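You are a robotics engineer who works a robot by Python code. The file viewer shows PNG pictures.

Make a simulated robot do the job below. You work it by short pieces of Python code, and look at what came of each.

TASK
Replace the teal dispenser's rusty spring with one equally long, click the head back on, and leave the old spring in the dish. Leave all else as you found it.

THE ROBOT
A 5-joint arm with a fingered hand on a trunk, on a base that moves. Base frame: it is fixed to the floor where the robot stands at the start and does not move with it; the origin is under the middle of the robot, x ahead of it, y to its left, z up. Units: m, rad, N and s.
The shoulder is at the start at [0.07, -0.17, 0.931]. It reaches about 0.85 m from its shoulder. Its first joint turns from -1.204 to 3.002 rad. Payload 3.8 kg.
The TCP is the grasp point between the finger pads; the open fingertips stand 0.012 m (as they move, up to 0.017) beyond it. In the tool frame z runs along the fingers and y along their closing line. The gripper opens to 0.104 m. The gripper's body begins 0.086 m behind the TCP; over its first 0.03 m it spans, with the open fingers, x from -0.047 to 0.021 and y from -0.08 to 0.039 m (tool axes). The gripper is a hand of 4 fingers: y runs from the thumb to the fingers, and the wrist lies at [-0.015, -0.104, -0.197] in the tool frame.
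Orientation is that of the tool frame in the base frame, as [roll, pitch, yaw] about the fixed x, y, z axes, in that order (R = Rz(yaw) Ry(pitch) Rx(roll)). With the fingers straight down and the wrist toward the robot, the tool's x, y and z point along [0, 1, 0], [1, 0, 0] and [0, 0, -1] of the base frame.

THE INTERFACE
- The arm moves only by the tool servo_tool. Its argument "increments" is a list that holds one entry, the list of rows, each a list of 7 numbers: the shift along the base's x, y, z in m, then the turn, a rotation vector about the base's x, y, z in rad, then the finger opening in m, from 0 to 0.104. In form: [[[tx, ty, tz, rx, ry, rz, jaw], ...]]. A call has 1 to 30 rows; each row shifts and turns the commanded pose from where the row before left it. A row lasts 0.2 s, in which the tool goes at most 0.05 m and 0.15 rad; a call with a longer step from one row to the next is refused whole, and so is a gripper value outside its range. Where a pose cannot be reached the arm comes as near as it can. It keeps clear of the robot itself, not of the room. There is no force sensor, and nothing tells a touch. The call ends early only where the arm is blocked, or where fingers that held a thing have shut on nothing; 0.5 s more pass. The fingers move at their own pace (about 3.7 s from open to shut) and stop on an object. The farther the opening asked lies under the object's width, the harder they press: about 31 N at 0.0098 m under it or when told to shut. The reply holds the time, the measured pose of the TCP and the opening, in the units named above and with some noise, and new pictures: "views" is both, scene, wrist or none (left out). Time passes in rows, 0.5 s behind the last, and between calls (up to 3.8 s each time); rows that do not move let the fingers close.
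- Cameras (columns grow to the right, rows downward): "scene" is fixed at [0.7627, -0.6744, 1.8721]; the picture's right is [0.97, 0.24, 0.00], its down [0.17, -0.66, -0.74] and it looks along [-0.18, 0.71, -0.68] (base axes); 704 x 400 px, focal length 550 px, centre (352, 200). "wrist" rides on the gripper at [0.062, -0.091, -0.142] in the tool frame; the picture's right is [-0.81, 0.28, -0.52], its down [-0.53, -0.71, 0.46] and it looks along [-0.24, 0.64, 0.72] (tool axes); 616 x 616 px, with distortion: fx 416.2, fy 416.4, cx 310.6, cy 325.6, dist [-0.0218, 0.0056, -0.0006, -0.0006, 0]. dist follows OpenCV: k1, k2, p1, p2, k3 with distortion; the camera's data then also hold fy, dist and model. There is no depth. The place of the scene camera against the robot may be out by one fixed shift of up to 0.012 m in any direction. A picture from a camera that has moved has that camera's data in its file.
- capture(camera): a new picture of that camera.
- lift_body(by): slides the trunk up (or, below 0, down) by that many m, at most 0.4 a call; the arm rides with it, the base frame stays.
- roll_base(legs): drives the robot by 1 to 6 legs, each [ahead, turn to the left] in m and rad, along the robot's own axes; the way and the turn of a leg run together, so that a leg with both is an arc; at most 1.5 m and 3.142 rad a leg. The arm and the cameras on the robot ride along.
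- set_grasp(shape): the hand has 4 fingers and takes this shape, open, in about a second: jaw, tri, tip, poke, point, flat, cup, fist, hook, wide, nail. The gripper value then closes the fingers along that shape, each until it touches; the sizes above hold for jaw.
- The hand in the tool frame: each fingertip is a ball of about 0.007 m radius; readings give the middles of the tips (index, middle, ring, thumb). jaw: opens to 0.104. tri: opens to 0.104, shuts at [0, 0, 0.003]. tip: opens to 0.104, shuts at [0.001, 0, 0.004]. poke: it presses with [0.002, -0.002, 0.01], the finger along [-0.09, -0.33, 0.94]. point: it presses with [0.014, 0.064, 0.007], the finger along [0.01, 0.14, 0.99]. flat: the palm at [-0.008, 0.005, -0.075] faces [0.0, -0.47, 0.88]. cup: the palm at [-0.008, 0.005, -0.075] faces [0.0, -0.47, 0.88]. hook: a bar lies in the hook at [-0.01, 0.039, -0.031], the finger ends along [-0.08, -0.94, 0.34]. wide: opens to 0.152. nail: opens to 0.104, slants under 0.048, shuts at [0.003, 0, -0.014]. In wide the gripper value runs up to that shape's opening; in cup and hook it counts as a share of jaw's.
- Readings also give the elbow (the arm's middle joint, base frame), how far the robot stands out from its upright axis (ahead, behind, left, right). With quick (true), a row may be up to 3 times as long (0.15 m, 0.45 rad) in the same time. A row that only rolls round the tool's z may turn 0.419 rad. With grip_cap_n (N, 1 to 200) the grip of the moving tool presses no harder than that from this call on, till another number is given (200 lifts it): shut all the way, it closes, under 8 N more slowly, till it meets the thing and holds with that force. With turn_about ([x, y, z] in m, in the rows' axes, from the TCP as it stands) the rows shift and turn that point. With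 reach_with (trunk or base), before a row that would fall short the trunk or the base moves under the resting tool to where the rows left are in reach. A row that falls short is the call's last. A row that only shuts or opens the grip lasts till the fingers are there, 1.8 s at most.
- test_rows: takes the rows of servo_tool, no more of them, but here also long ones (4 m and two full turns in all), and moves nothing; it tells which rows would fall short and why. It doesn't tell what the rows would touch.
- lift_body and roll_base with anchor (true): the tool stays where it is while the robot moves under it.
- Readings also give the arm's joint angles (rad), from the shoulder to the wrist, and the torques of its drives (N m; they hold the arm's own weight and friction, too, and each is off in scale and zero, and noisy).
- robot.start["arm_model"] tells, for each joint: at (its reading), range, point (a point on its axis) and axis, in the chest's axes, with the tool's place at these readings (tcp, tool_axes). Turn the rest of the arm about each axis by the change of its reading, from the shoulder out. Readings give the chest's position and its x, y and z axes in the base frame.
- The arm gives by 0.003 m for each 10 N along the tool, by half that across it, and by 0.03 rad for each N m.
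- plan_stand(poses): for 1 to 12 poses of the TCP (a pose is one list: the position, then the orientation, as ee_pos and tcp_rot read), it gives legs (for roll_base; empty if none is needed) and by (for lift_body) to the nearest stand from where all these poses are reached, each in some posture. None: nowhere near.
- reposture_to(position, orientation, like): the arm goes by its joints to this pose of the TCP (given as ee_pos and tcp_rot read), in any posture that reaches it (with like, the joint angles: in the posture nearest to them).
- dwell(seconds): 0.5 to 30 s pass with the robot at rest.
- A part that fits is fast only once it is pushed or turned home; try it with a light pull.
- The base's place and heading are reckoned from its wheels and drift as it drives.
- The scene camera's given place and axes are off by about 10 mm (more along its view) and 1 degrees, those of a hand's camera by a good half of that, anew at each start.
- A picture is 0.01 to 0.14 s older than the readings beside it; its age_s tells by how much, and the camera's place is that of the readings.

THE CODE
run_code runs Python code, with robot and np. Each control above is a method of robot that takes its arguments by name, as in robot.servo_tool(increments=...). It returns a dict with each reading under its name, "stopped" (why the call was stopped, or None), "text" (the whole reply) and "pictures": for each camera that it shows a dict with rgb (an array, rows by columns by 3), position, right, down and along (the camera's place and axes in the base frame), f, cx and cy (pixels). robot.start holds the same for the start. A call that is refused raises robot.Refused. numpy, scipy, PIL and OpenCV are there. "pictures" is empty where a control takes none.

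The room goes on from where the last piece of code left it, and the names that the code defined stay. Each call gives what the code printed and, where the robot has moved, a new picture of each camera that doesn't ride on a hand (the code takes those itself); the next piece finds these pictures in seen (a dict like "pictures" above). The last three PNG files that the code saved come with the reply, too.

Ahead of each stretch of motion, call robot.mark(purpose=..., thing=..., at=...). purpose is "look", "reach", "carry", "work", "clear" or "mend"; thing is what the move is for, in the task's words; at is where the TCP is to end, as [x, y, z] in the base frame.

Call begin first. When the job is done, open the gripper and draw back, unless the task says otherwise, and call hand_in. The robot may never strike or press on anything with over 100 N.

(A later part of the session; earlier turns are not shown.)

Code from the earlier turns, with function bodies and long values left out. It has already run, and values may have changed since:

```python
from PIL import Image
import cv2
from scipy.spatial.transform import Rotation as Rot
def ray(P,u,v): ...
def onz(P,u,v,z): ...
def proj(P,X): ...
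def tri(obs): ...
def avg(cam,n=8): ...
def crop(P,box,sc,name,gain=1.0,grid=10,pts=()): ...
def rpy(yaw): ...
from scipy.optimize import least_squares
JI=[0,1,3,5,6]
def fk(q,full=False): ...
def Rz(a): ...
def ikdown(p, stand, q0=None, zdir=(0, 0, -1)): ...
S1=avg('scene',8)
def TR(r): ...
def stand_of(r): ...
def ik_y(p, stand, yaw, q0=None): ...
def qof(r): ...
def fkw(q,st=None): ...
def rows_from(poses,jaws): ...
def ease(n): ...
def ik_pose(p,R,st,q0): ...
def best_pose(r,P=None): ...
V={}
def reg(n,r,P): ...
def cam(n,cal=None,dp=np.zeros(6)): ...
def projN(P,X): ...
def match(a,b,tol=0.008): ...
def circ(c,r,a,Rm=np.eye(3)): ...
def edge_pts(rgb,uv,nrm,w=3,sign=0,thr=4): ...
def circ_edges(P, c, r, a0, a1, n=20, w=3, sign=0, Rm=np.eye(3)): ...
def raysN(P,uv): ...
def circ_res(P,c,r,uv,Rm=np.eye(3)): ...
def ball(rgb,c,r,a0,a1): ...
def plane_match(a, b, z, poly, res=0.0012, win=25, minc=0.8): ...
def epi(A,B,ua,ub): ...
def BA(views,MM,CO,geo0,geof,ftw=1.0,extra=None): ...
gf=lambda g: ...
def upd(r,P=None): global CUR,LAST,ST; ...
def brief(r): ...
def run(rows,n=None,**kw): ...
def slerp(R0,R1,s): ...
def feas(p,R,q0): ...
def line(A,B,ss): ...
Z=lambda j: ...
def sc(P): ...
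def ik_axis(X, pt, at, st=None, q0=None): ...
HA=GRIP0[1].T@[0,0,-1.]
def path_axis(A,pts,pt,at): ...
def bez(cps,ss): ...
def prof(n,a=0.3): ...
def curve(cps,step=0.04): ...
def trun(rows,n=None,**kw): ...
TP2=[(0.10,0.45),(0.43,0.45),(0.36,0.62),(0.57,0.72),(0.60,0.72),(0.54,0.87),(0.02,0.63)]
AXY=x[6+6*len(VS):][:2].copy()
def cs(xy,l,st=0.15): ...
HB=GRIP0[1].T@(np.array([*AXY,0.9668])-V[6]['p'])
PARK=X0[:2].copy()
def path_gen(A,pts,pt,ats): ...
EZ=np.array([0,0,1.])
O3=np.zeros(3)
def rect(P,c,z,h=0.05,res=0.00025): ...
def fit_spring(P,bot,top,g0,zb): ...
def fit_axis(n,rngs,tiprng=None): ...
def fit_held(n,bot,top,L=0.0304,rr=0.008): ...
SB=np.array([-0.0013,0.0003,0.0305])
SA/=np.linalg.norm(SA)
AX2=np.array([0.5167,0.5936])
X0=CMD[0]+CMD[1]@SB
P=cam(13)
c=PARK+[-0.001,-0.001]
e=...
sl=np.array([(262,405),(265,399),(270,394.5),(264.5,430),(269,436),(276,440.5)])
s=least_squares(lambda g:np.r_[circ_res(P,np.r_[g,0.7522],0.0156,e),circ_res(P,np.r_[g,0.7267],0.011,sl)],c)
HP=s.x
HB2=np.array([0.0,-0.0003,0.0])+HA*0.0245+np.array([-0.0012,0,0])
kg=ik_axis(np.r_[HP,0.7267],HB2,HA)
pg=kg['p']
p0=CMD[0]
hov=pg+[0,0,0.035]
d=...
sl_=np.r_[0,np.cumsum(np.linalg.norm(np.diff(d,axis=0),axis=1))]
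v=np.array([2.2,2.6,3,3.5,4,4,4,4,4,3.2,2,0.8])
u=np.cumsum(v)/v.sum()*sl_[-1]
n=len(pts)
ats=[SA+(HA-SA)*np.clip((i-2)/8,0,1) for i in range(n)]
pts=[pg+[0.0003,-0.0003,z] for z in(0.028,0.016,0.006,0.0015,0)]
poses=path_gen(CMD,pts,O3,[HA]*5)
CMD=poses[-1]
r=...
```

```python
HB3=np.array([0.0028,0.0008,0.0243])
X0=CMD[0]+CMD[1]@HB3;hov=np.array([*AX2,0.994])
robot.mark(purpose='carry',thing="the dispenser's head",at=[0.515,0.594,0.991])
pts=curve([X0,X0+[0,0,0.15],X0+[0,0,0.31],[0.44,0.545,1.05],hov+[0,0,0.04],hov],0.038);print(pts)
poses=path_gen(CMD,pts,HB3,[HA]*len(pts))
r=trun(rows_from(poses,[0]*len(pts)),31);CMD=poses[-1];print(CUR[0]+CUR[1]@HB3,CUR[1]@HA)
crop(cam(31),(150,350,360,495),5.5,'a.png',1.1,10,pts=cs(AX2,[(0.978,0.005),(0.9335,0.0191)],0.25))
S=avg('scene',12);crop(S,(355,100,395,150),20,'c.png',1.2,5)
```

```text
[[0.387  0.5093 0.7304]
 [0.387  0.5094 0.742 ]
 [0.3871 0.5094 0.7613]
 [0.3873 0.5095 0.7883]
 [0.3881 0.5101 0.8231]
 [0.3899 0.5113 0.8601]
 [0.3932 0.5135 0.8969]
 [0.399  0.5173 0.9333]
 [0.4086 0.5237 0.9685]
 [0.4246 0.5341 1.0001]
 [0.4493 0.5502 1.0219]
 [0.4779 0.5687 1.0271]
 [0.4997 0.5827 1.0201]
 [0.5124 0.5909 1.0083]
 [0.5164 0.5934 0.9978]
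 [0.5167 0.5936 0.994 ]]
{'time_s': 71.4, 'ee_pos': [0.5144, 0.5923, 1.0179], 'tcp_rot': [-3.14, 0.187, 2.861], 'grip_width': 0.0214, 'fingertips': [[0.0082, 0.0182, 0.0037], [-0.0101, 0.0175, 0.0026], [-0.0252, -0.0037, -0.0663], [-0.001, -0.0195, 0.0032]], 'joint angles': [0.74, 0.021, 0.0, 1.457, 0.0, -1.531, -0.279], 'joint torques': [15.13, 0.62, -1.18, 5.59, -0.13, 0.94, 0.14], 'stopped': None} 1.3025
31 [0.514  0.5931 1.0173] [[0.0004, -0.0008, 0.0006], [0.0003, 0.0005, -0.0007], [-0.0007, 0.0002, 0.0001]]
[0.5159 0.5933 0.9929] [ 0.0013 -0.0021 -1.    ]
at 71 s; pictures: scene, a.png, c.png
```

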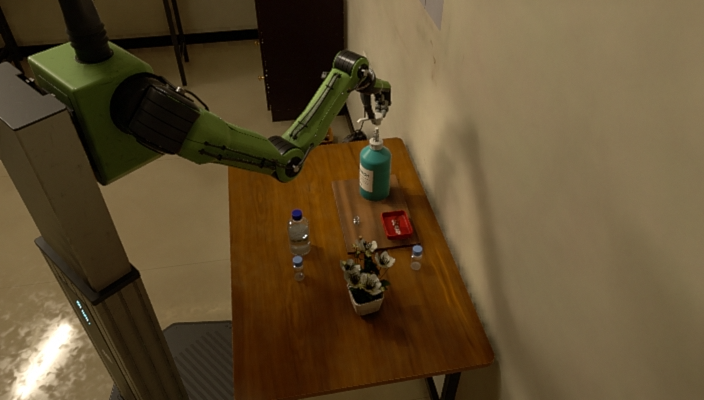

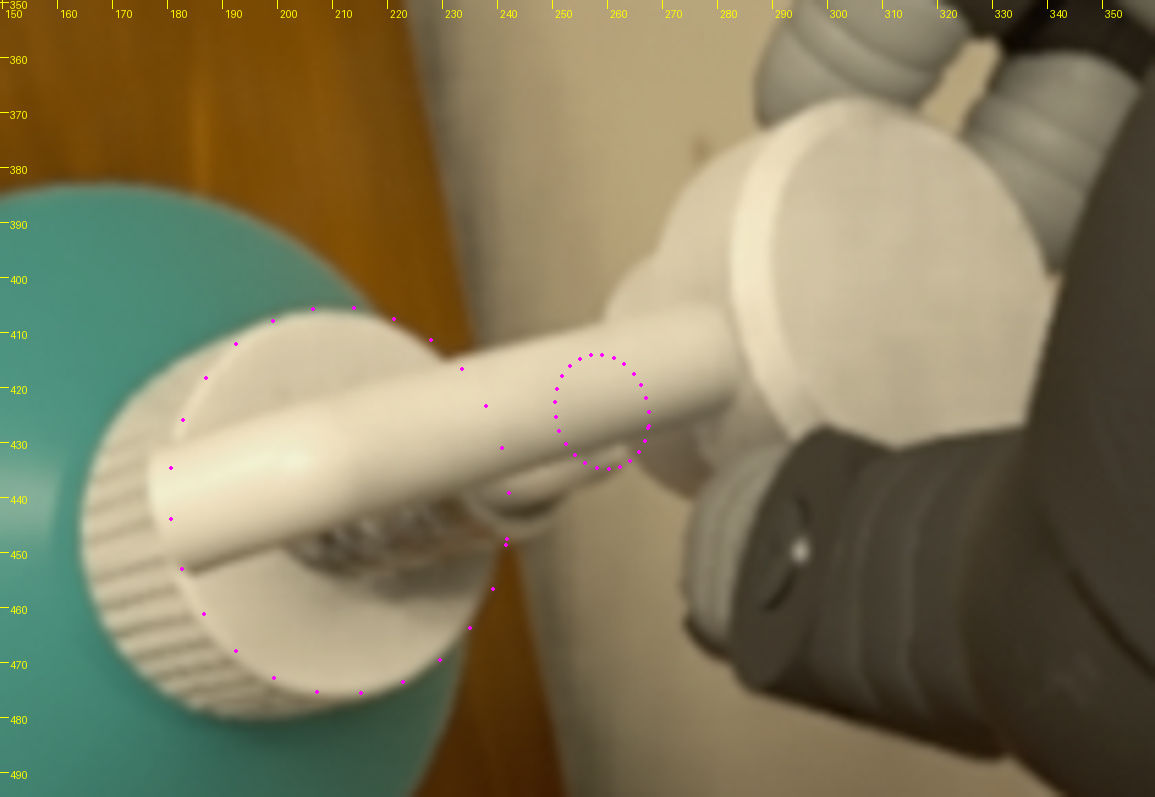

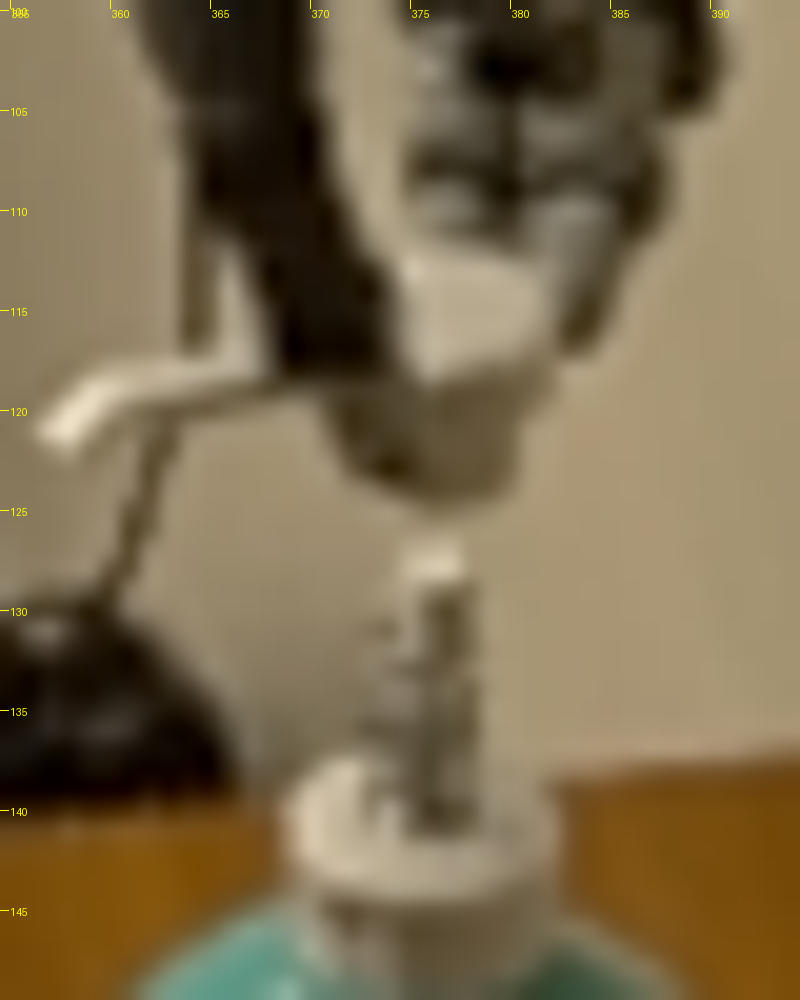

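```python
def head_fit(n,b0,show=None,zfix=None):
    P=cam(n);g=np.r_[b0,0,0]
    spec=[(0.0262,0.0152,(5,60),10,-1),(0.0255,0.0158,(70,90),4,-1),(0.0150,0.0157,(105,148),10,-1),(0.0003,0.011,(112,150),8,-1),(0.0003,0.011,(-140,-112),8,0),(0.0275,0.0139,(140,200),10,1)]
    def geo(g,h): 
        Rm=Rot.from_rotvec([g[3],g[4],0]).as_matrix();return g[:3]+h*Rm[:,2],Rm
    for it in range(3):
        E=[circ_edges(P,geo(g,h)[0],rr,*a,nn,2.5,sg,geo(g,h)[1]) for h,rr,a,nn,sg in spec]
        def f(g): return np.r_[np.concatenate([circ_res(P,geo(g,s_[0])[0],s_[1],e,geo(g,s_[0])[1]) for s_,e in zip(spec,E) if len(e)]),(g[2]-b0[2])/0.00003]
        s=least_squares(f,g,loss='soft_l1',f_scale=0.4,x_scale=[.001]*3+[.02]*2);g=s.x
    p,R=V[n]['p'],V[n]['R'];Rm=geo(g,0)[1];ft=np.array(V[n]['r']['fingertips'])[[0,1,3]]
    print(n,'bottom',g[:3],'tilt',np.degrees(g[3:]),'tool b',R.T@(g[:3]-p),'grip',R.T@(geo(g,0.021)[0]-p),'axis',-R.T@Rm[:,2],'tips',ft.mean(0),[round(float(np.mean(circ_res(P,geo(g,s_[0])[0],s_[1],e,Rm))),2) for s_,e in zip(spec,E) if len(e)])
    if show: crop(P,(245,355,350,450),10,show,1.0,10,pts=list(np.vstack(E)))
    return g,Rm
for n in(6,7): head_fit(n,np.r_[AXY,0.9668],'a.png' if n==7 else None); fit_axis(n,[(50,95),(-95,-60)])
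head_fit(29,np.r_[HP+[0.001,0],0.7272]);head_fit(30,np.r_[HP+[0.001,0.001],0.7272])
g,Rm=head_fit(31,CUR[0]+CUR[1]@HB3+[0.001,0,0.0004],'b.png');c31=fit_axis(31,[(50,95),(-95,-45)])
```

```text
6 bottom [0.5166 0.5943 0.9668] tilt [ 0.1619 -0.1254] tool b [0.0029 0.0006 0.0233] grip [-0.001   0.0006  0.0027] axis [ 0.1848 -0.0003  0.9828] tips [-0.0006  0.0113  0.0035] [0.33, 0.46, -0.22, 0.15, 0.13, 0.09]
6 collar [0.5166 0.5946] 24 0.16 in tool [-0.0014  0.0009  0.0003]
7 bottom [0.5165 0.5942 0.9668] tilt [ 0.0566 -0.1858] tool b [0.0031 0.0007 0.0226] grip [-0.0007  0.0008  0.002 ] axis [ 0.1821 -0.0012  0.9833] tips [-0.0004  0.0046  0.0038] [0.39, 0.02, -0.16, 0.09, 0.4, 0.09]
7 collar [0.5163 0.5944] 24 0.16 in tool [-0.0009  0.001   0.0002]
29 bottom [0.3865 0.5081 0.7272] tilt [ 0.2564 -0.1219] tool b [0.0034 0.0001 0.0235] grip [-0.0004 -0.0001  0.0028] axis [0.1817 0.0081 0.9833] tips [-0.0004  0.0109  0.0039] [0.22, -0.06, -0.21, 0.13, 0.24, 0.11]
30 bottom [0.3867 0.5096 0.7272] tilt [-0.6713 -1.2337] tool b [0.0032 0.0009 0.0237] grip [-0.0001  0.001   0.003 ] axis [ 0.1611 -0.0071  0.9869] tips [-0.0004  0.0056  0.004 ] [0.32, 0.0, -0.21, 0.15, 0.52, 0.14]
31 bottom [0.5166 0.5938 0.9933] tilt [-0.7545 -2.1934] tool b [0.0022 0.0014 0.024 ] grip [-0.0008  0.0014  0.0032] axis [ 0.1456 -0.0004  0.9893] tips [-0.001   0.0054  0.0032] [0.59, -0.01, -0.14, 0.16, 0.44, 0.27]
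31 collar [0.5158 0.5929] 24 0.14 in tool [-0.0017  0.0003  0.0003]
at 71 s; pictures: a.png, b.png
```

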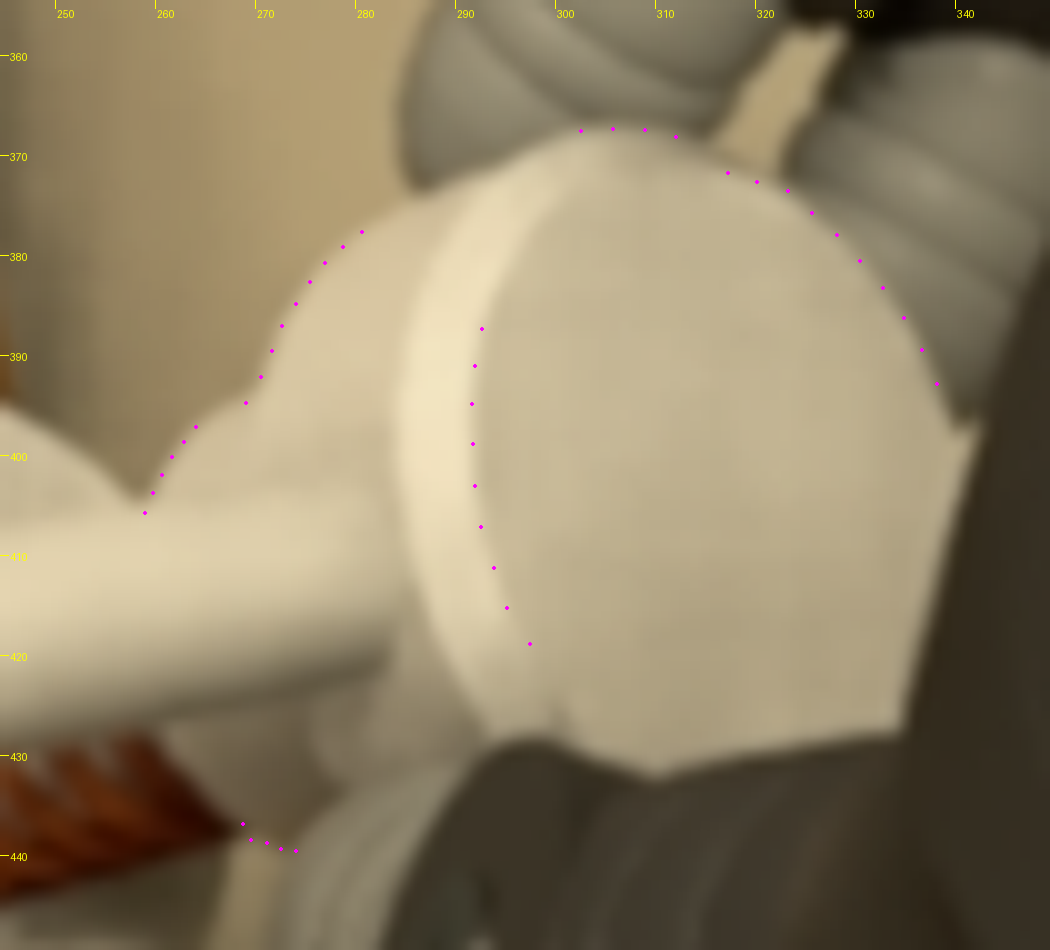

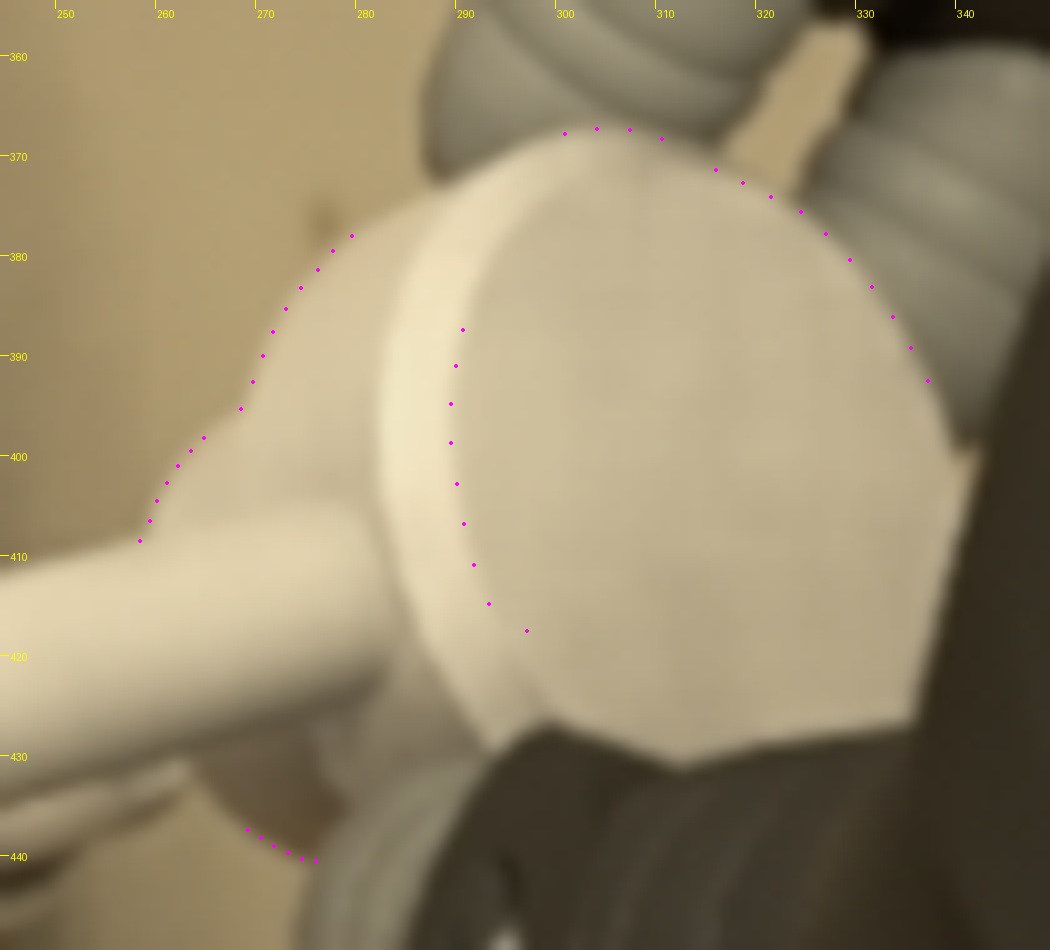

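```python
HB4=np.array([0.0022,0.0014,0.024]);HA4=np.array([0.148,0,0.989]);HA4/=np.linalg.norm(HA4)
CMD=CUR
pts=[[*(c31+[0.0002,0.0004]),z] for z in(0.9905,0.986,0.9825)]
poses=path_gen(CMD,pts,HB4,[(HA+HA4)/2,HA4,HA4])
r=trun(rows_from(poses,[0]*3),32);CMD=poses[-1]
g,Rm=head_fit(32,CUR[0]+CUR[1]@HB4);c32=fit_axis(32,[(50,95),(-95,-50)])
crop(cam(32),(150,350,360,495),5.5,'a.png',1.1,10,pts=cs(c32,[(0.978,0.005),(0.9335,0.0191)],0.25))
```

```text
{'time_s': 72.4, 'ee_pos': [0.5161, 0.5926, 1.0081], 'tcp_rot': [-3.137, 0.15, 2.807], 'grip_width': 0.0214, 'fingertips': [[0.0082, 0.0182, 0.0037], [-0.0101, 0.0175, 0.0026], [-0.0252, -0.0037, -0.0663], [-0.001, -0.0195, 0.0032]], 'joint angles': [0.73, 0.026, 0.0, 1.442, 0.0, -1.513, -0.211], 'joint torques': [14.87, 0.47, -0.94, 6.32, -0.11, 0.92, 0.17], 'stopped': None} 1.3025
32 [0.5156 0.5929 1.0076] [[0.0005, -0.0003, 0.0005], [-0.0006, 0.0005, -0.0002], [0.0001, -0.0001, -0.0003]]
32 bottom [0.5173 0.5938 0.9835] tilt [-0.1426 -0.0368] tool b [0.0022 0.0014 0.024 ] grip [-0.0008  0.0014  0.0032] axis [0.1464 0.0011 0.9892] tips [-0.001   0.0054  0.0032] [0.59, -0.14, -0.19, 0.21, 0.42, 0.11]
32 collar [0.5178 0.594 ] 24 0.15 in tool [-0.0017  0.0017  0.0003]
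at 72 s; pictures: scene, a.png
```

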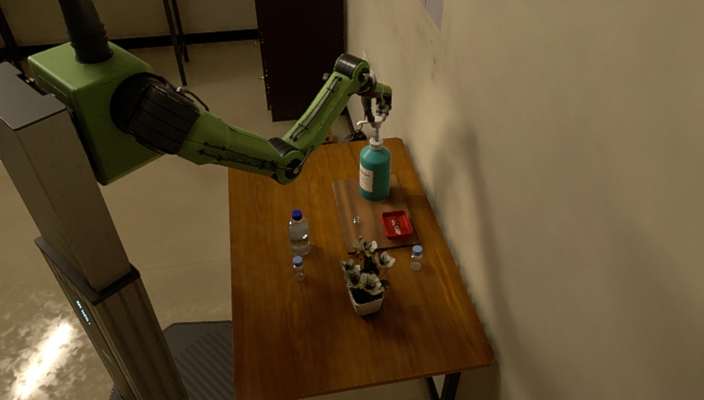

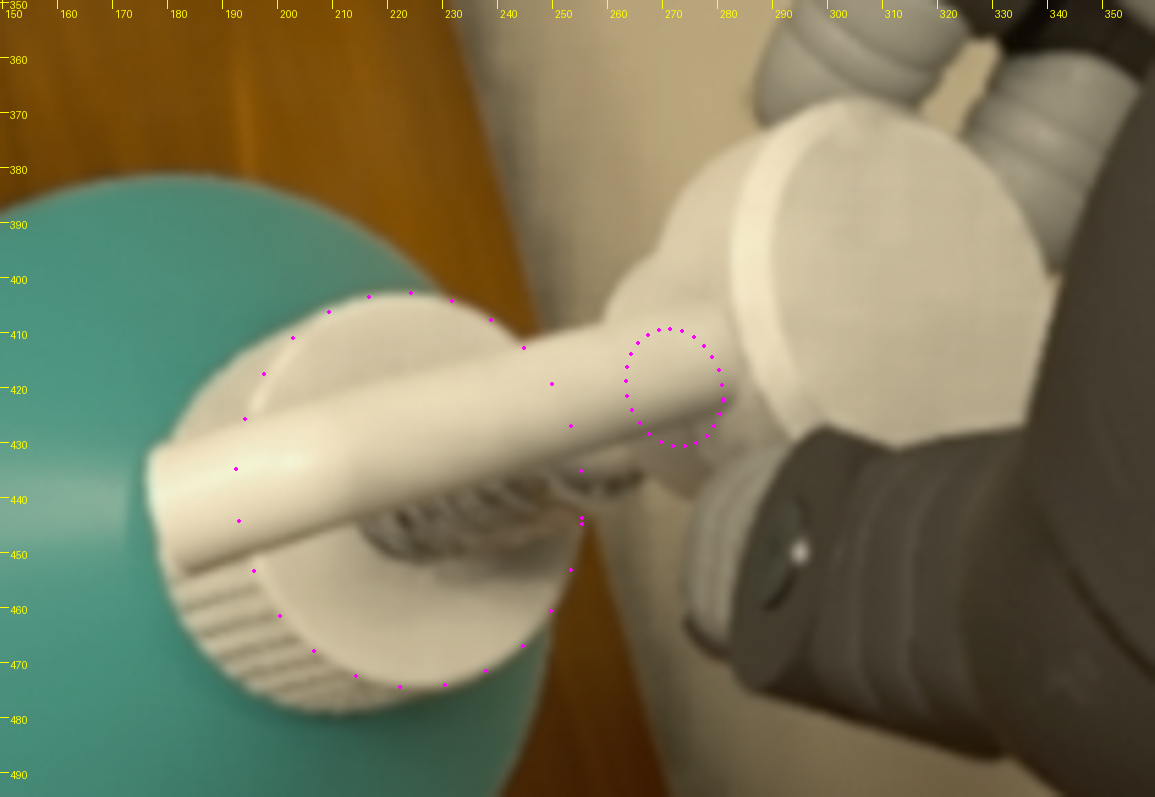

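```python
def fz(r,ref):
    q=qof(r);J=np.array([(fkw(q+1e-5*np.eye(5)[i])[0]-fkw(q)[0])/1e-5 for i in range(5)])
    dt=(np.array(r['joint torques'])-np.array(ref))[JI];return round(float(J[:,2]@dt/(J[:,2]@J[:,2])),1)
TREF=[14.85,0.5,-1.0,6.3,-0.1,0.9,0.15]
robot.mark(purpose='work',thing="the dispenser's head",at=[0.515,0.593,0.989])
X0=CMD[0]+CMD[1]@HB4
pts=[X0+[0.0002,0.0001,-z] for z in(0.002,0.004,0.006,0.008,0.010,0.012,0.014,0.016)]
poses=path_gen(CMD,pts,HB4,[HA4]*8)
r=trun(rows_from(poses,[0]*8),33);CMD=poses[-1];print('cmd',CMD[0],'F',fz(r,TREF))
g,Rm=head_fit(33,CUR[0]+CUR[1]@HB4);c=fit_axis(33,[(50,95),(-95,-60)])
crop(cam(33),(170,350,360,480),6,'a.png',1.0,10)
```

```text
{'time_s': 74.3, 'ee_pos': [0.5133, 0.5921, 0.9922], 'tcp_rot': [-3.139, 0.15, 2.807], 'grip_width': 0.0214, 'fingertips': [[0.0082, 0.0182, 0.0037], [-0.0101, 0.0175, 0.0026], [-0.0252, -0.0037, -0.0663], [-0.001, -0.0195, 0.0032]], 'joint angles': [0.705, 0.026, 0.0, 1.429, 0.0, -1.475, -0.211], 'joint torques': [14.21, 0.46, -0.83, 5.66, -0.07, 0.78, 0.15], 'stopped': None} 1.3025
33 [0.5144 0.5922 0.9922] [[-0.0011, -0.0001, 0.0], [0.0002, 0.0004, -0.0005], [0.0009, -0.0003, 0.0005]]
cmd [0.5144 0.5925 0.9906] F -1.2
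33 bottom [0.5161 0.5928 0.9681] tilt [-0.3979  0.1845] tool b [0.0023 0.0012 0.024 ] grip [-0.0009  0.0013  0.0032] axis [ 0.1489 -0.006   0.9888] tips [-0.001   0.0054  0.0032] [0.34, -0.17, -0.2, -0.03, 0.05, 0.09]
33 collar [0.5164 0.5936] 24 0.13 in tool [-0.0014  0.002   0.0002]
at 74 s; pictures: scene, a.png
```

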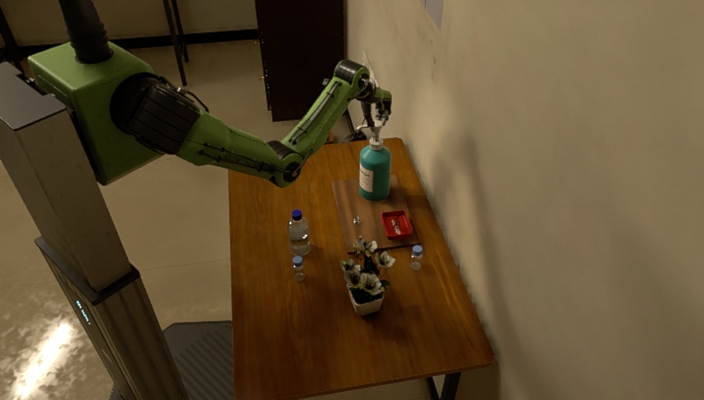

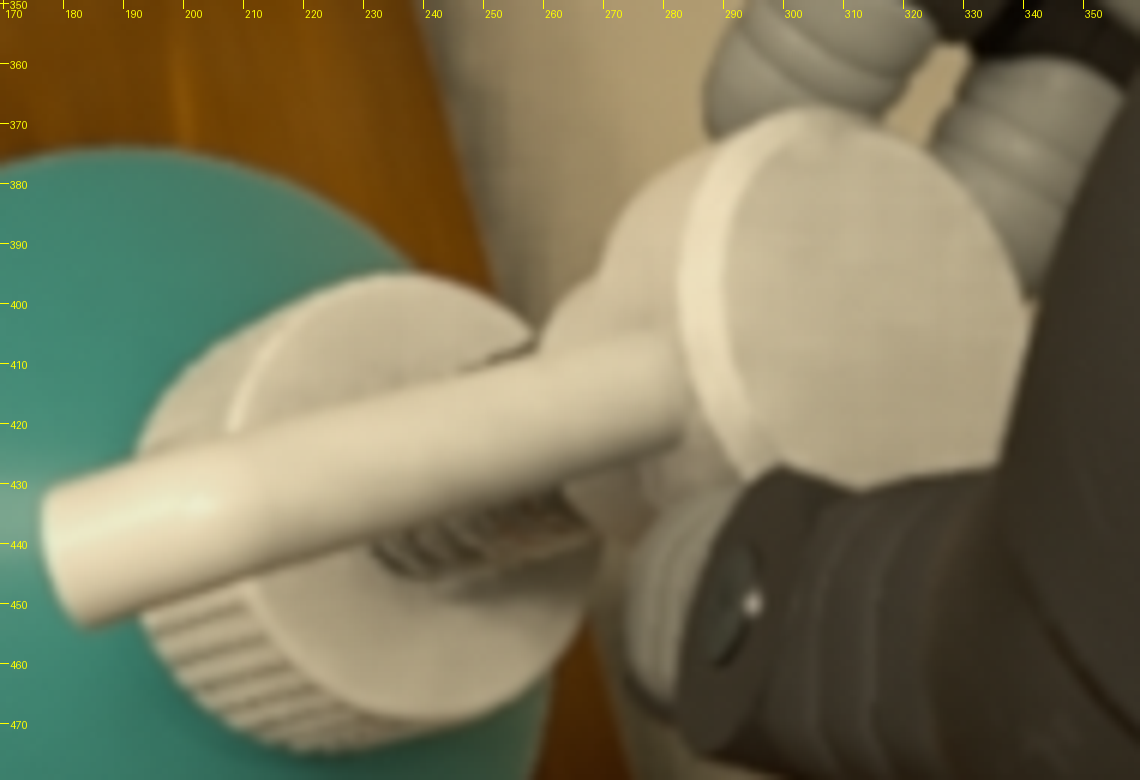

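```python
X0=CMD[0]+CMD[1]@HB4
pts=[X0+[0.0001,0.0003,-z] for z in(0.001,0.002,0.003,0.004,0.005)]
poses=path_gen(CMD,pts,HB4,[HA4]*5)
r=trun(rows_from(poses,[0]*5),34);CMD=poses[-1];print('cmd',CMD[0],'F',fz(r,TREF))
g,Rm=head_fit(34,CUR[0]+CUR[1]@HB4);c=fit_axis(34,[(50,95),(-95,-60)])
crop(cam(34),(170,350,360,480),6,'a.png',1.0,10)
```

```text
{'time_s': 75.3, 'ee_pos': [0.5144, 0.5918, 0.9916], 'tcp_rot': [3.139, 0.149, 2.806], 'grip_width': 0.0218, 'fingertips': [[0.0082, 0.0182, 0.0037], [-0.0101, 0.0175, 0.0026], [-0.0252, -0.0037, -0.0663], [-0.001, -0.0195, 0.0032]], 'joint angles': [0.705, 0.026, 0.0, 1.424, 0.0, -1.464, -0.209], 'joint torques': [11.07, -0.28, -0.65, 3.29, -0.07, 0.23, 0.11], 'stopped': None} 1.3023
34 [0.5143 0.593  0.9913] [[0.0001, -0.0012, 0.0003], [0.0011, 0.0012, -0.0004], [-0.0012, 0.0, 0.0]]
cmd [0.5145 0.5928 0.9856] F -6.8
34 bottom [0.5165 0.5938 0.9672] tilt [ 0.0585 -0.0212] tool b [0.0017 0.0014 0.0241] grip [-0.0014  0.0015  0.0033] axis [ 0.1482 -0.0024  0.989 ] tips [-0.001   0.0054  0.0032] [0.37, -0.13, -0.17, 0.12, 0.25, 0.09]
34 collar [0.5162 0.5937] 24 0.15 in tool [-0.0016  0.0013  0.0002]
at 75 s; pictures: scene, a.png
```

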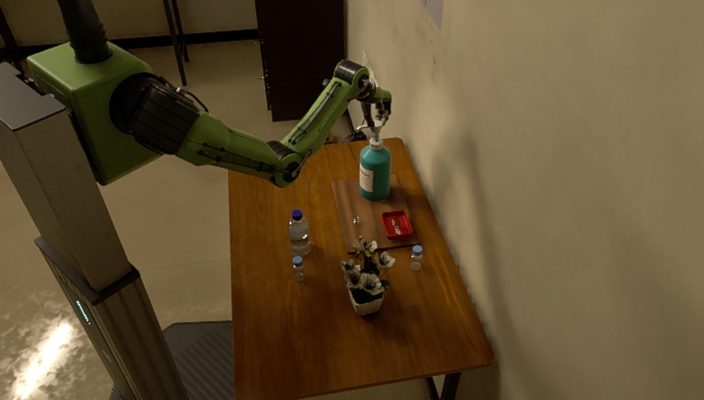

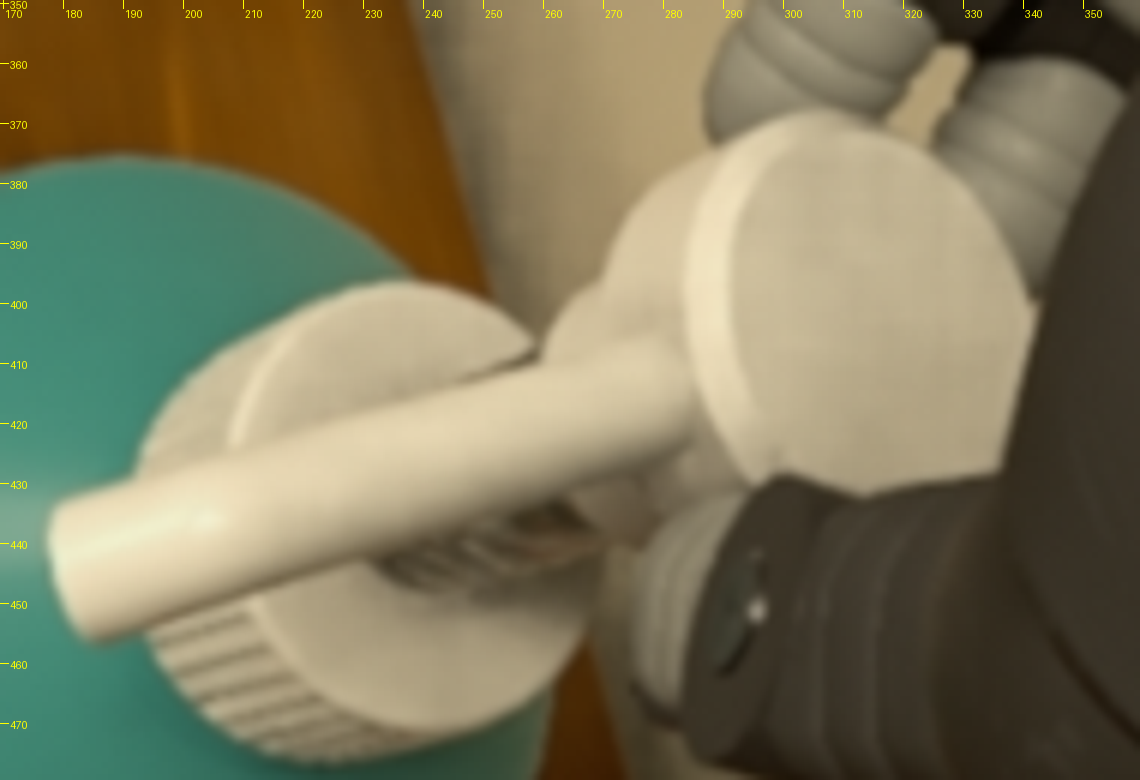

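```python
def seat(n):
    import io,contextlib
    with contextlib.redirect_stdout(io.StringIO()):
        c=fit_axis(n,[(50,95),(-95,-60)]);g,Rm=head_fit(n,np.r_[c,0.9672])
    d=g[:3]-cam(n)['position'];h=d[:2]/np.linalg.norm(d[:2]);m=g[:3]+0.015*Rm[:,2]
    return round(float(g[2]+((m[:2]-c)@h)*(-d[2]/np.linalg.norm(d[:2]))),5)
X0=CMD[0]+CMD[1]@HB4
pts=[X0+[0,0,-z] for z in(0.0015,0.003,0.0045,0.006,0.007)]
poses=path_gen(CMD,pts,HB4,[HA4]*5)
r=trun(rows_from(poses,[0]*5),35);CMD=poses[-1];print('cmd',CMD[0],'F',fz(r,TREF))
g,Rm=head_fit(35,CUR[0]+CUR[1]@HB4);c=fit_axis(35,[(50,95),(-95,-60)])
print({n:seat(n) for n in(6,7,33,34,35)})
crop(cam(35),(170,350,360,480),6,'a.png',1.0,10)
```

```text
{'time_s': 76.5, 'ee_pos': [0.515, 0.5928, 0.9897], 'tcp_rot': [3.13, 0.151, 2.805], 'grip_width': 0.0219, 'fingertips': [[0.0084, 0.0169, 0.0029], [-0.0101, 0.0175, 0.0026], [-0.0252, -0.0037, -0.0663], [-0.0004, -0.0206, 0.0017]], 'joint angles': [0.702, 0.026, 0.0, 1.415, 0.0, -1.45, -0.211], 'joint torques': [6.3, -0.75, -0.76, 0.85, -0.1, -0.48, 0.05], 'stopped': None} 1.3024
35 [0.5152 0.594  0.9888] [[-0.0002, -0.0012, 0.0009], [0.0009, 0.0011, -0.0015], [-0.0006, 0.0002, 0.0006]]
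cmd [0.5145 0.5928 0.9786] F -14.3
35 bottom [0.5179 0.5948 0.9648] tilt [-0.1359 -0.1459] tool b [0.0014 0.0014 0.0241] grip [-0.0017  0.0016  0.0034] axis [ 0.1466 -0.0112  0.9891] tips [-0.0007  0.0046  0.0024] [0.11, -0.1, -0.18, 0.02, -0.08, 0.04]
35 collar [0.5163 0.5943] 24 0.24 in tool [-0.001   0.0006  0.0002]
{6: 0.96656, 7: 0.96672, 33: 0.96749, 34: 0.96761, 35: 0.96655}
at 77 s; pictures: scene, a.png
```

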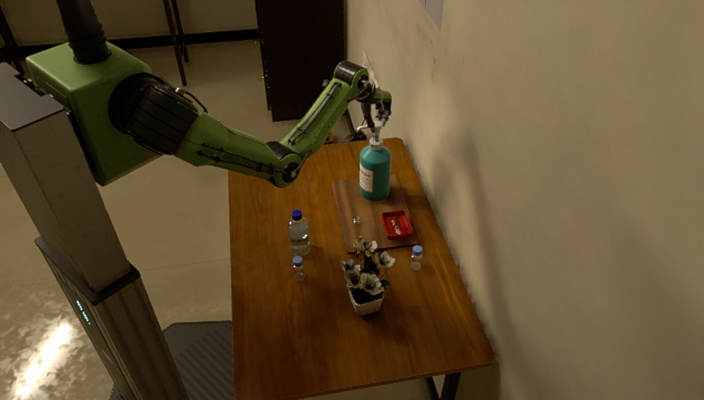

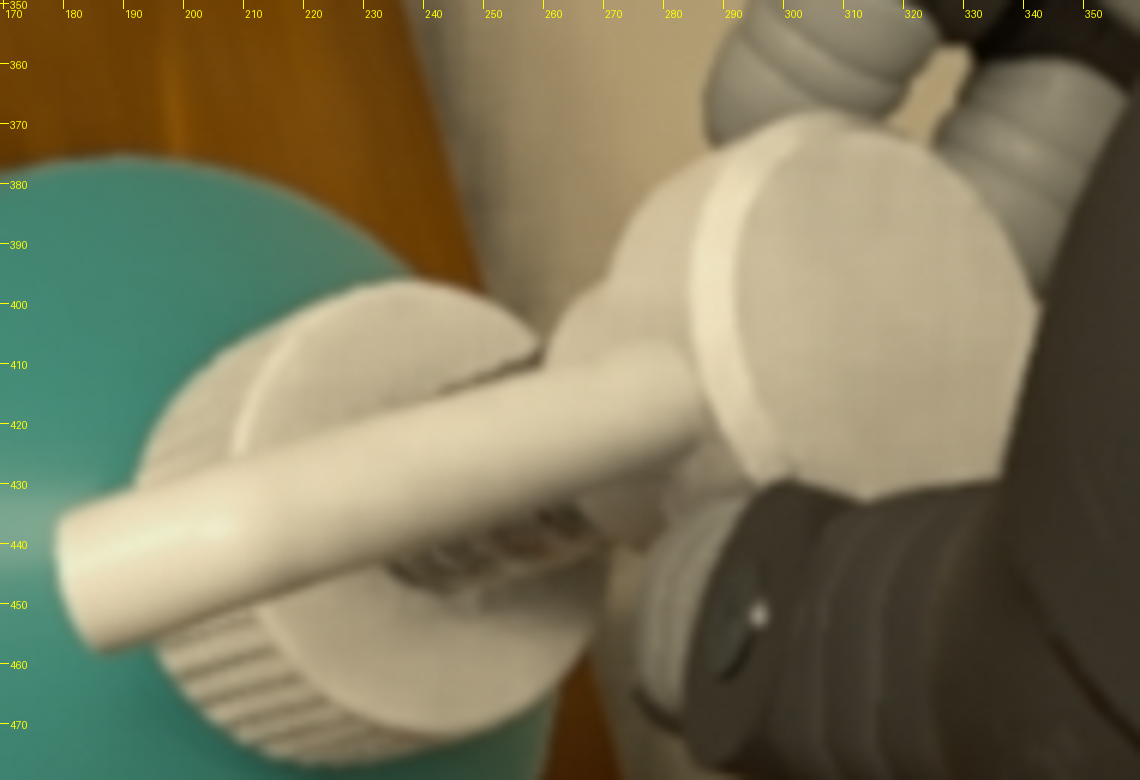

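```python
def reg_cam(n,ref=7,rngs=[(50,95),(-95,-60)]):
    import io,contextlib
    with contextlib.redirect_stdout(io.StringIO()): c0=fit_axis(ref,rngs);cn=fit_axis(n,rngs)
    m=plane_match(ref,n,0.727,TP2,minc=0.7,win=21) if n!=ref else []
    X=[k[4] for k in m];uv=[k[3] for k in m]
    if n!=ref:
        A=cam(ref);nw=np.array([0.909,0.417,0])
        for k in match(ref,n,0.004) if False else []: pass
        ga=cv2.cvtColor(V[ref]['rgb'],cv2.COLOR_RGB2GRAY);gb=cv2.cvtColor(V[n]['rgb'],cv2.COLOR_RGB2GRAY)
        mk=np.zeros_like(ga);mk[12:110,125:215]=1
        pa=cv2.goodFeaturesToTrack(ga,15,0.05,5,mask=mk)[:,0];d=raysN(A,pa);Xw=A['position']+d*((0.875-A['position']@nw)/(d@nw))[:,None]
        pb,st_,_=cv2.calcOpticalFlowPyrLK(ga,gb,pa,projN(cam(n),Xw).astype(np.float32),winSize=(13,13),maxLevel=1,flags=cv2.OPTFLOW_USE_INITIAL_FLOW)
        ok=(st_[:,0]>0)&(pb[:,1]>8);X+=list(Xw[ok]);uv+=list(pb[ok])
    else: return cam(ref),c0
    X=np.array(X);uv=np.array(uv)
    e=np.vstack([circ_edges(cam(n),[*cn,0.9335],0.0191,a0,a1,12,3,-1) for a0,a1 in rngs])
    def f(d):
        P=cam(n,None,d);return np.r_[(projN(P,X)-uv).ravel()/0.3,circ_res(P,np.r_[c0,0.9335],0.0191,e)/0.2,d/([0.001]*3+[0.002]*3)]
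    s=least_squares(f,np.zeros(6),loss='soft_l1',x_scale=0.001)
    print(n,len(X),'dp',s.x,'rms',np.sqrt(np.mean(s.fun**2)).round(2),'tcp',V[n]['p']+s.x[:3])
    V[('r',n)]=dict(V[n]);V[('r',n)]['p']=V[n]['p']+s.x[:3];V[('r',n)]['R']=Rot.from_rotvec(s.x[3:]).as_matrix()@V[n]['R']
    print('   seat',seat(('r',n)))
for n in(6,8,32,33,34,35): reg_cam(n)
print(seat(7))
```

```text
6 51 dp [-0.0005 -0.0003  0.0002 -0.0008 -0.0009 -0.0008] rms 0.6 tcp [0.5145 0.5938 0.9904]
   seat 0.96653
8 51 dp [-0.0005  0.0003 -0.0001 -0.0006 -0.0023 -0.0009] rms 1.04 tcp [0.5145 0.5945 1.0036]
   seat 0.97128
32 51 dp [-0.0013  0.0005 -0.0002 -0.0001 -0.0014 -0.0011] rms 3.48 tcp [0.5143 0.5935 1.0074]
   seat 0.96898
33 52 dp [-0.0003  0.0007  0.0002  0.0001 -0.0014 -0.0012] rms 1.85 tcp [0.5141 0.5929 0.9924]
   seat 0.96739
34 51 dp [-0.0003  0.0005  0.0004  0.0001 -0.0019 -0.0006] rms 1.16 tcp [0.514  0.5935 0.9917]
   seat 0.96747
35 50 dp [-0.001  -0.0002  0.0011 -0.0016 -0.0026 -0.001 ] rms 1.0 tcp [0.5142 0.5938 0.9899]
   seat 0.96647
0.96672
at 77 s; pictures: none, as the robot has not moved
```

```python
X0=CMD[0]+CMD[1]@HB4
pts=[X0+[0,0,z] for z in(0.003,0.006,0.009,0.011,0.0125,0.0138)]
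poses=path_gen(CMD,pts,HB4,[HA4]*6)
r=trun(rows_from(poses,[0]*6),36);CMD=poses[-1];print('cmd',CMD[0],'F',fz(r,TREF))
g,Rm=head_fit(36,CUR[0]+CUR[1]@HB4);c=fit_axis(36,[(50,95),(-95,-60)]);print(seat(36));reg_cam(36)
crop(cam(36),(170,350,360,480),6,'a.png',1.0,10)
```

```text
{'time_s': 77.8, 'ee_pos': [0.5144, 0.5926, 0.9913], 'tcp_rot': [-3.137, 0.148, 2.807], 'grip_width': 0.0219, 'fingertips': [[0.0084, 0.0169, 0.0029], [-0.0101, 0.0175, 0.0026], [-0.0252, -0.0037, -0.0663], [-0.001, -0.0218, 0.0037]], 'joint angles': [0.707, 0.026, 0.0, 1.422, 0.0, -1.473, -0.211], 'joint torques': [16.91, 0.88, -1.32, 7.1, -0.07, 1.08, 0.1], 'stopped': None} 1.3021
36 [0.5149 0.5929 0.9908] [[-0.0005, -0.0003, 0.0005], [0.0, 0.0, -0.0005], [0.0005, 0.0003, 0.0]]
cmd [0.5145 0.5928 0.9924] F 3.1
36 bottom [0.5167 0.5934 0.9668] tilt [ 0.2197 -0.0229] tool b [0.002  0.0011 0.024 ] grip [-0.0011  0.001   0.0033] axis [0.1478 0.0082 0.989 ] tips [-0.0009  0.0042  0.0031] [0.49, -0.29, -0.24, 0.23, -0.04, -0.03]
36 collar [0.5167 0.5935] 24 0.14 in tool [-0.0015  0.0011  0.0002]
0.96664
36 52 dp [-0.0007  0.0007  0.0002  0.0004 -0.0026 -0.0007] rms 0.87 tcp [0.5142 0.5937 0.9911]
   seat 0.9665
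at 78 s; pictures: scene, a.png
```

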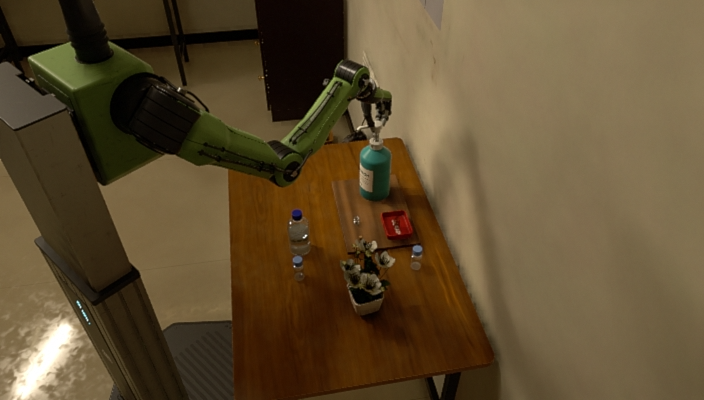

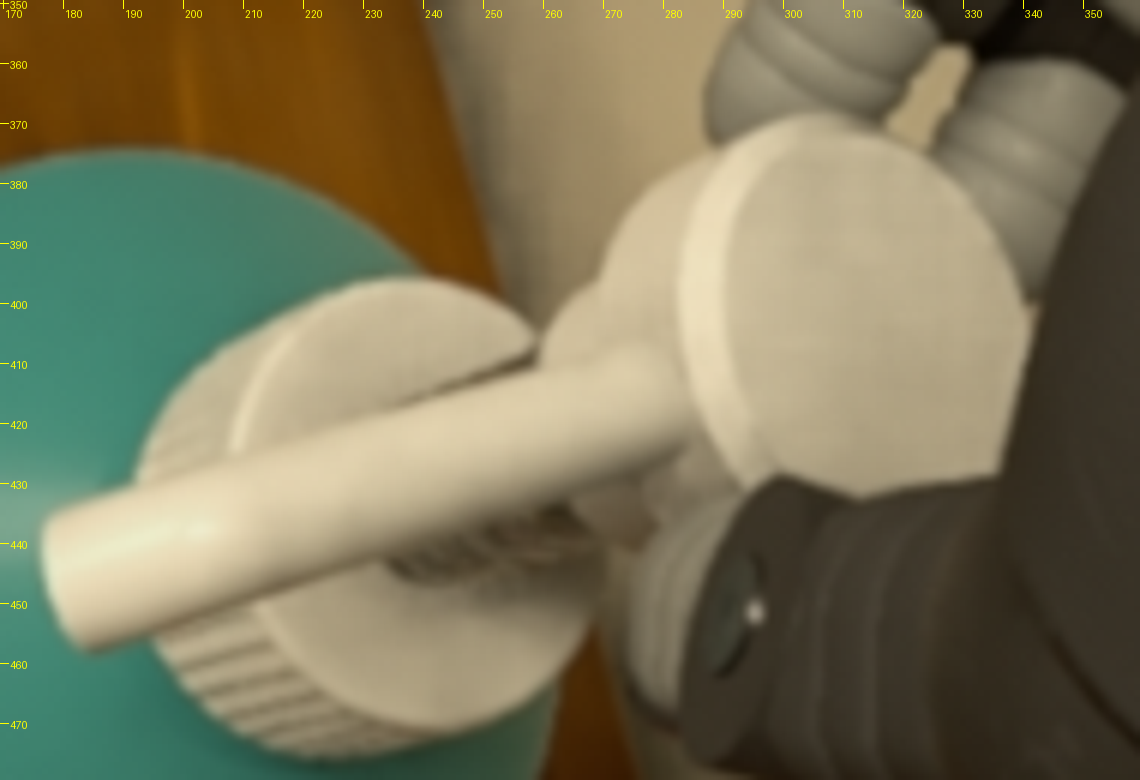

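```python
end=np.array([0.475,0.50,1.11])
robot.mark(purpose='clear',thing="the dispenser's head",at=list(map(float,end)))
pa=path_gen(CMD,[CMD[0]+[0,0,-0.002]],O3,[HA4]);p0=pa[-1][0]
pts=curve([p0,p0+[0,0,0.06],p0+[0,0,0.11],end],0.03);n=len(pts)
poses=path_gen(pa[-1],pts,O3,[HA4+(EZ-HA4)*np.clip((i-2)/(n-3),0,1) for i in range(n)]);print(pts)
r=trun(rows_from(pa,[0.056])+[Z(0.056)]+rows_from(poses,[0.056]*3+[0.07]*(n-3)),37);CMD=poses[-1]
Image.fromarray(V[37]['rgb']).save('a.png')
u=projN(cam(37),[*AXY,0.965])[0].astype(int)
crop(cam(37),(u[0]-100,u[1]-70,u[0]+70,u[1]+70),6,'b.png',1.1,10,pts=cs(AXY,[(0.9923,0.0156),(0.9335,0.0191)],0.25))
S=avg('scene',10)
Image.fromarray(np.hstack([S1['rgb'][105:330,270:450],S['rgb'][105:330,270:450]])).resize((1440,900),Image.BICUBIC).save('c.png')
```

```text
Traceback (most recent call last):
  File "code55", line 6, in <module>
    poses=path_gen(pa[-1],pts,O3,[HA4+(EZ-HA4)*np.clip((i-2)/(n-3),0,1) for i in range(n)]);print(pts)
  File "code29", line 6, in path_gen
    if k['err']>3e-4 or np.any(q<RG[:,0]+0.025) or np.any(q>RG[:,1]-0.025): raise Exception(('BAD',X,k['q'],k['err']))
                                                                            ^^^^^^^^^^^^^^^^^^^^^^^^^^^^^^^^^^^^^^^^^^
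Exception: ('BAD', array([0.4771, 0.5049, 1.1094]), array([ 0.7214,  0.0687,  1.9365, -2.0071,  0.0435]), np.float64(0.0039))
at 78 s; pictures: none, as the robot has not moved
```

```python
end=np.array([0.50,0.49,1.075])
robot.mark(purpose='clear',thing="the dispenser's head",at=list(map(float,end)))
pts=curve([p0,p0+[0,0,0.055],p0+[0,0,0.095],end],0.028);n=len(pts)
poses=path_gen(pa[-1],pts,O3,[HA4+(EZ-HA4)*np.clip((i-2)/(n-3),0,1) for i in range(n)]);print(pts)
r=trun(rows_from(pa,[0.056])+[Z(0.056)]+rows_from(poses,[0.056]*3+[0.07]*(n-3)),37);CMD=poses[-1]
Image.fromarray(V[37]['rgb']).save('a.png')
u=projN(cam(37),[*AXY,0.965])[0].astype(int)
crop(cam(37),(u[0]-100,u[1]-70,u[0]+70,u[1]+70),6,'b.png',1.1,10,pts=cs(AXY,[(0.9923,0.0156),(0.9335,0.0191)],0.25))
S=avg('scene',10)
Image.fromarray(np.hstack([S1['rgb'][105:330,270:450],S['rgb'][105:330,270:450]])).resize((1440,900),Image.BICUBIC).save('c.png')
```

```text
[[0.5145 0.5928 0.9952]
 [0.5145 0.5927 1.0097]
 [0.5141 0.5903 1.0338]
 [0.5127 0.5799 1.0574]
 [0.5096 0.5584 1.0714]
 [0.5061 0.5331 1.0762]
 [0.5027 0.5091 1.0764]
 [0.5007 0.4948 1.0755]
 [0.5    0.49   1.075 ]]
{'time_s': 80.4, 'ee_pos': [0.5003, 0.4891, 1.0759], 'tcp_rot': [3.138, -0.001, 2.43], 'grip_width': 0.068, 'fingertips': [[0.0076, 0.0416, 0.0039], [-0.0089, 0.0421, 0.0034], [-0.0245, -0.0069, -0.0556], [0.0006, -0.0429, 0.0026]], 'joint angles': [0.635, 0.136, 0.0, 1.941, 0.0, -1.939, 0.183], 'joint torques': [13.0, 1.56, -1.09, 4.59, -0.12, 0.76, 0.12], 'stopped': None} 1.3022
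37 [0.5006 0.4901 1.0754] [[-0.0003, -0.001, 0.0005], [0.0005, 0.0003, -0.0008], [-0.0002, 0.0008, 0.0003]]
at 80 s; pictures: scene, a.png, b.png, c.png
```

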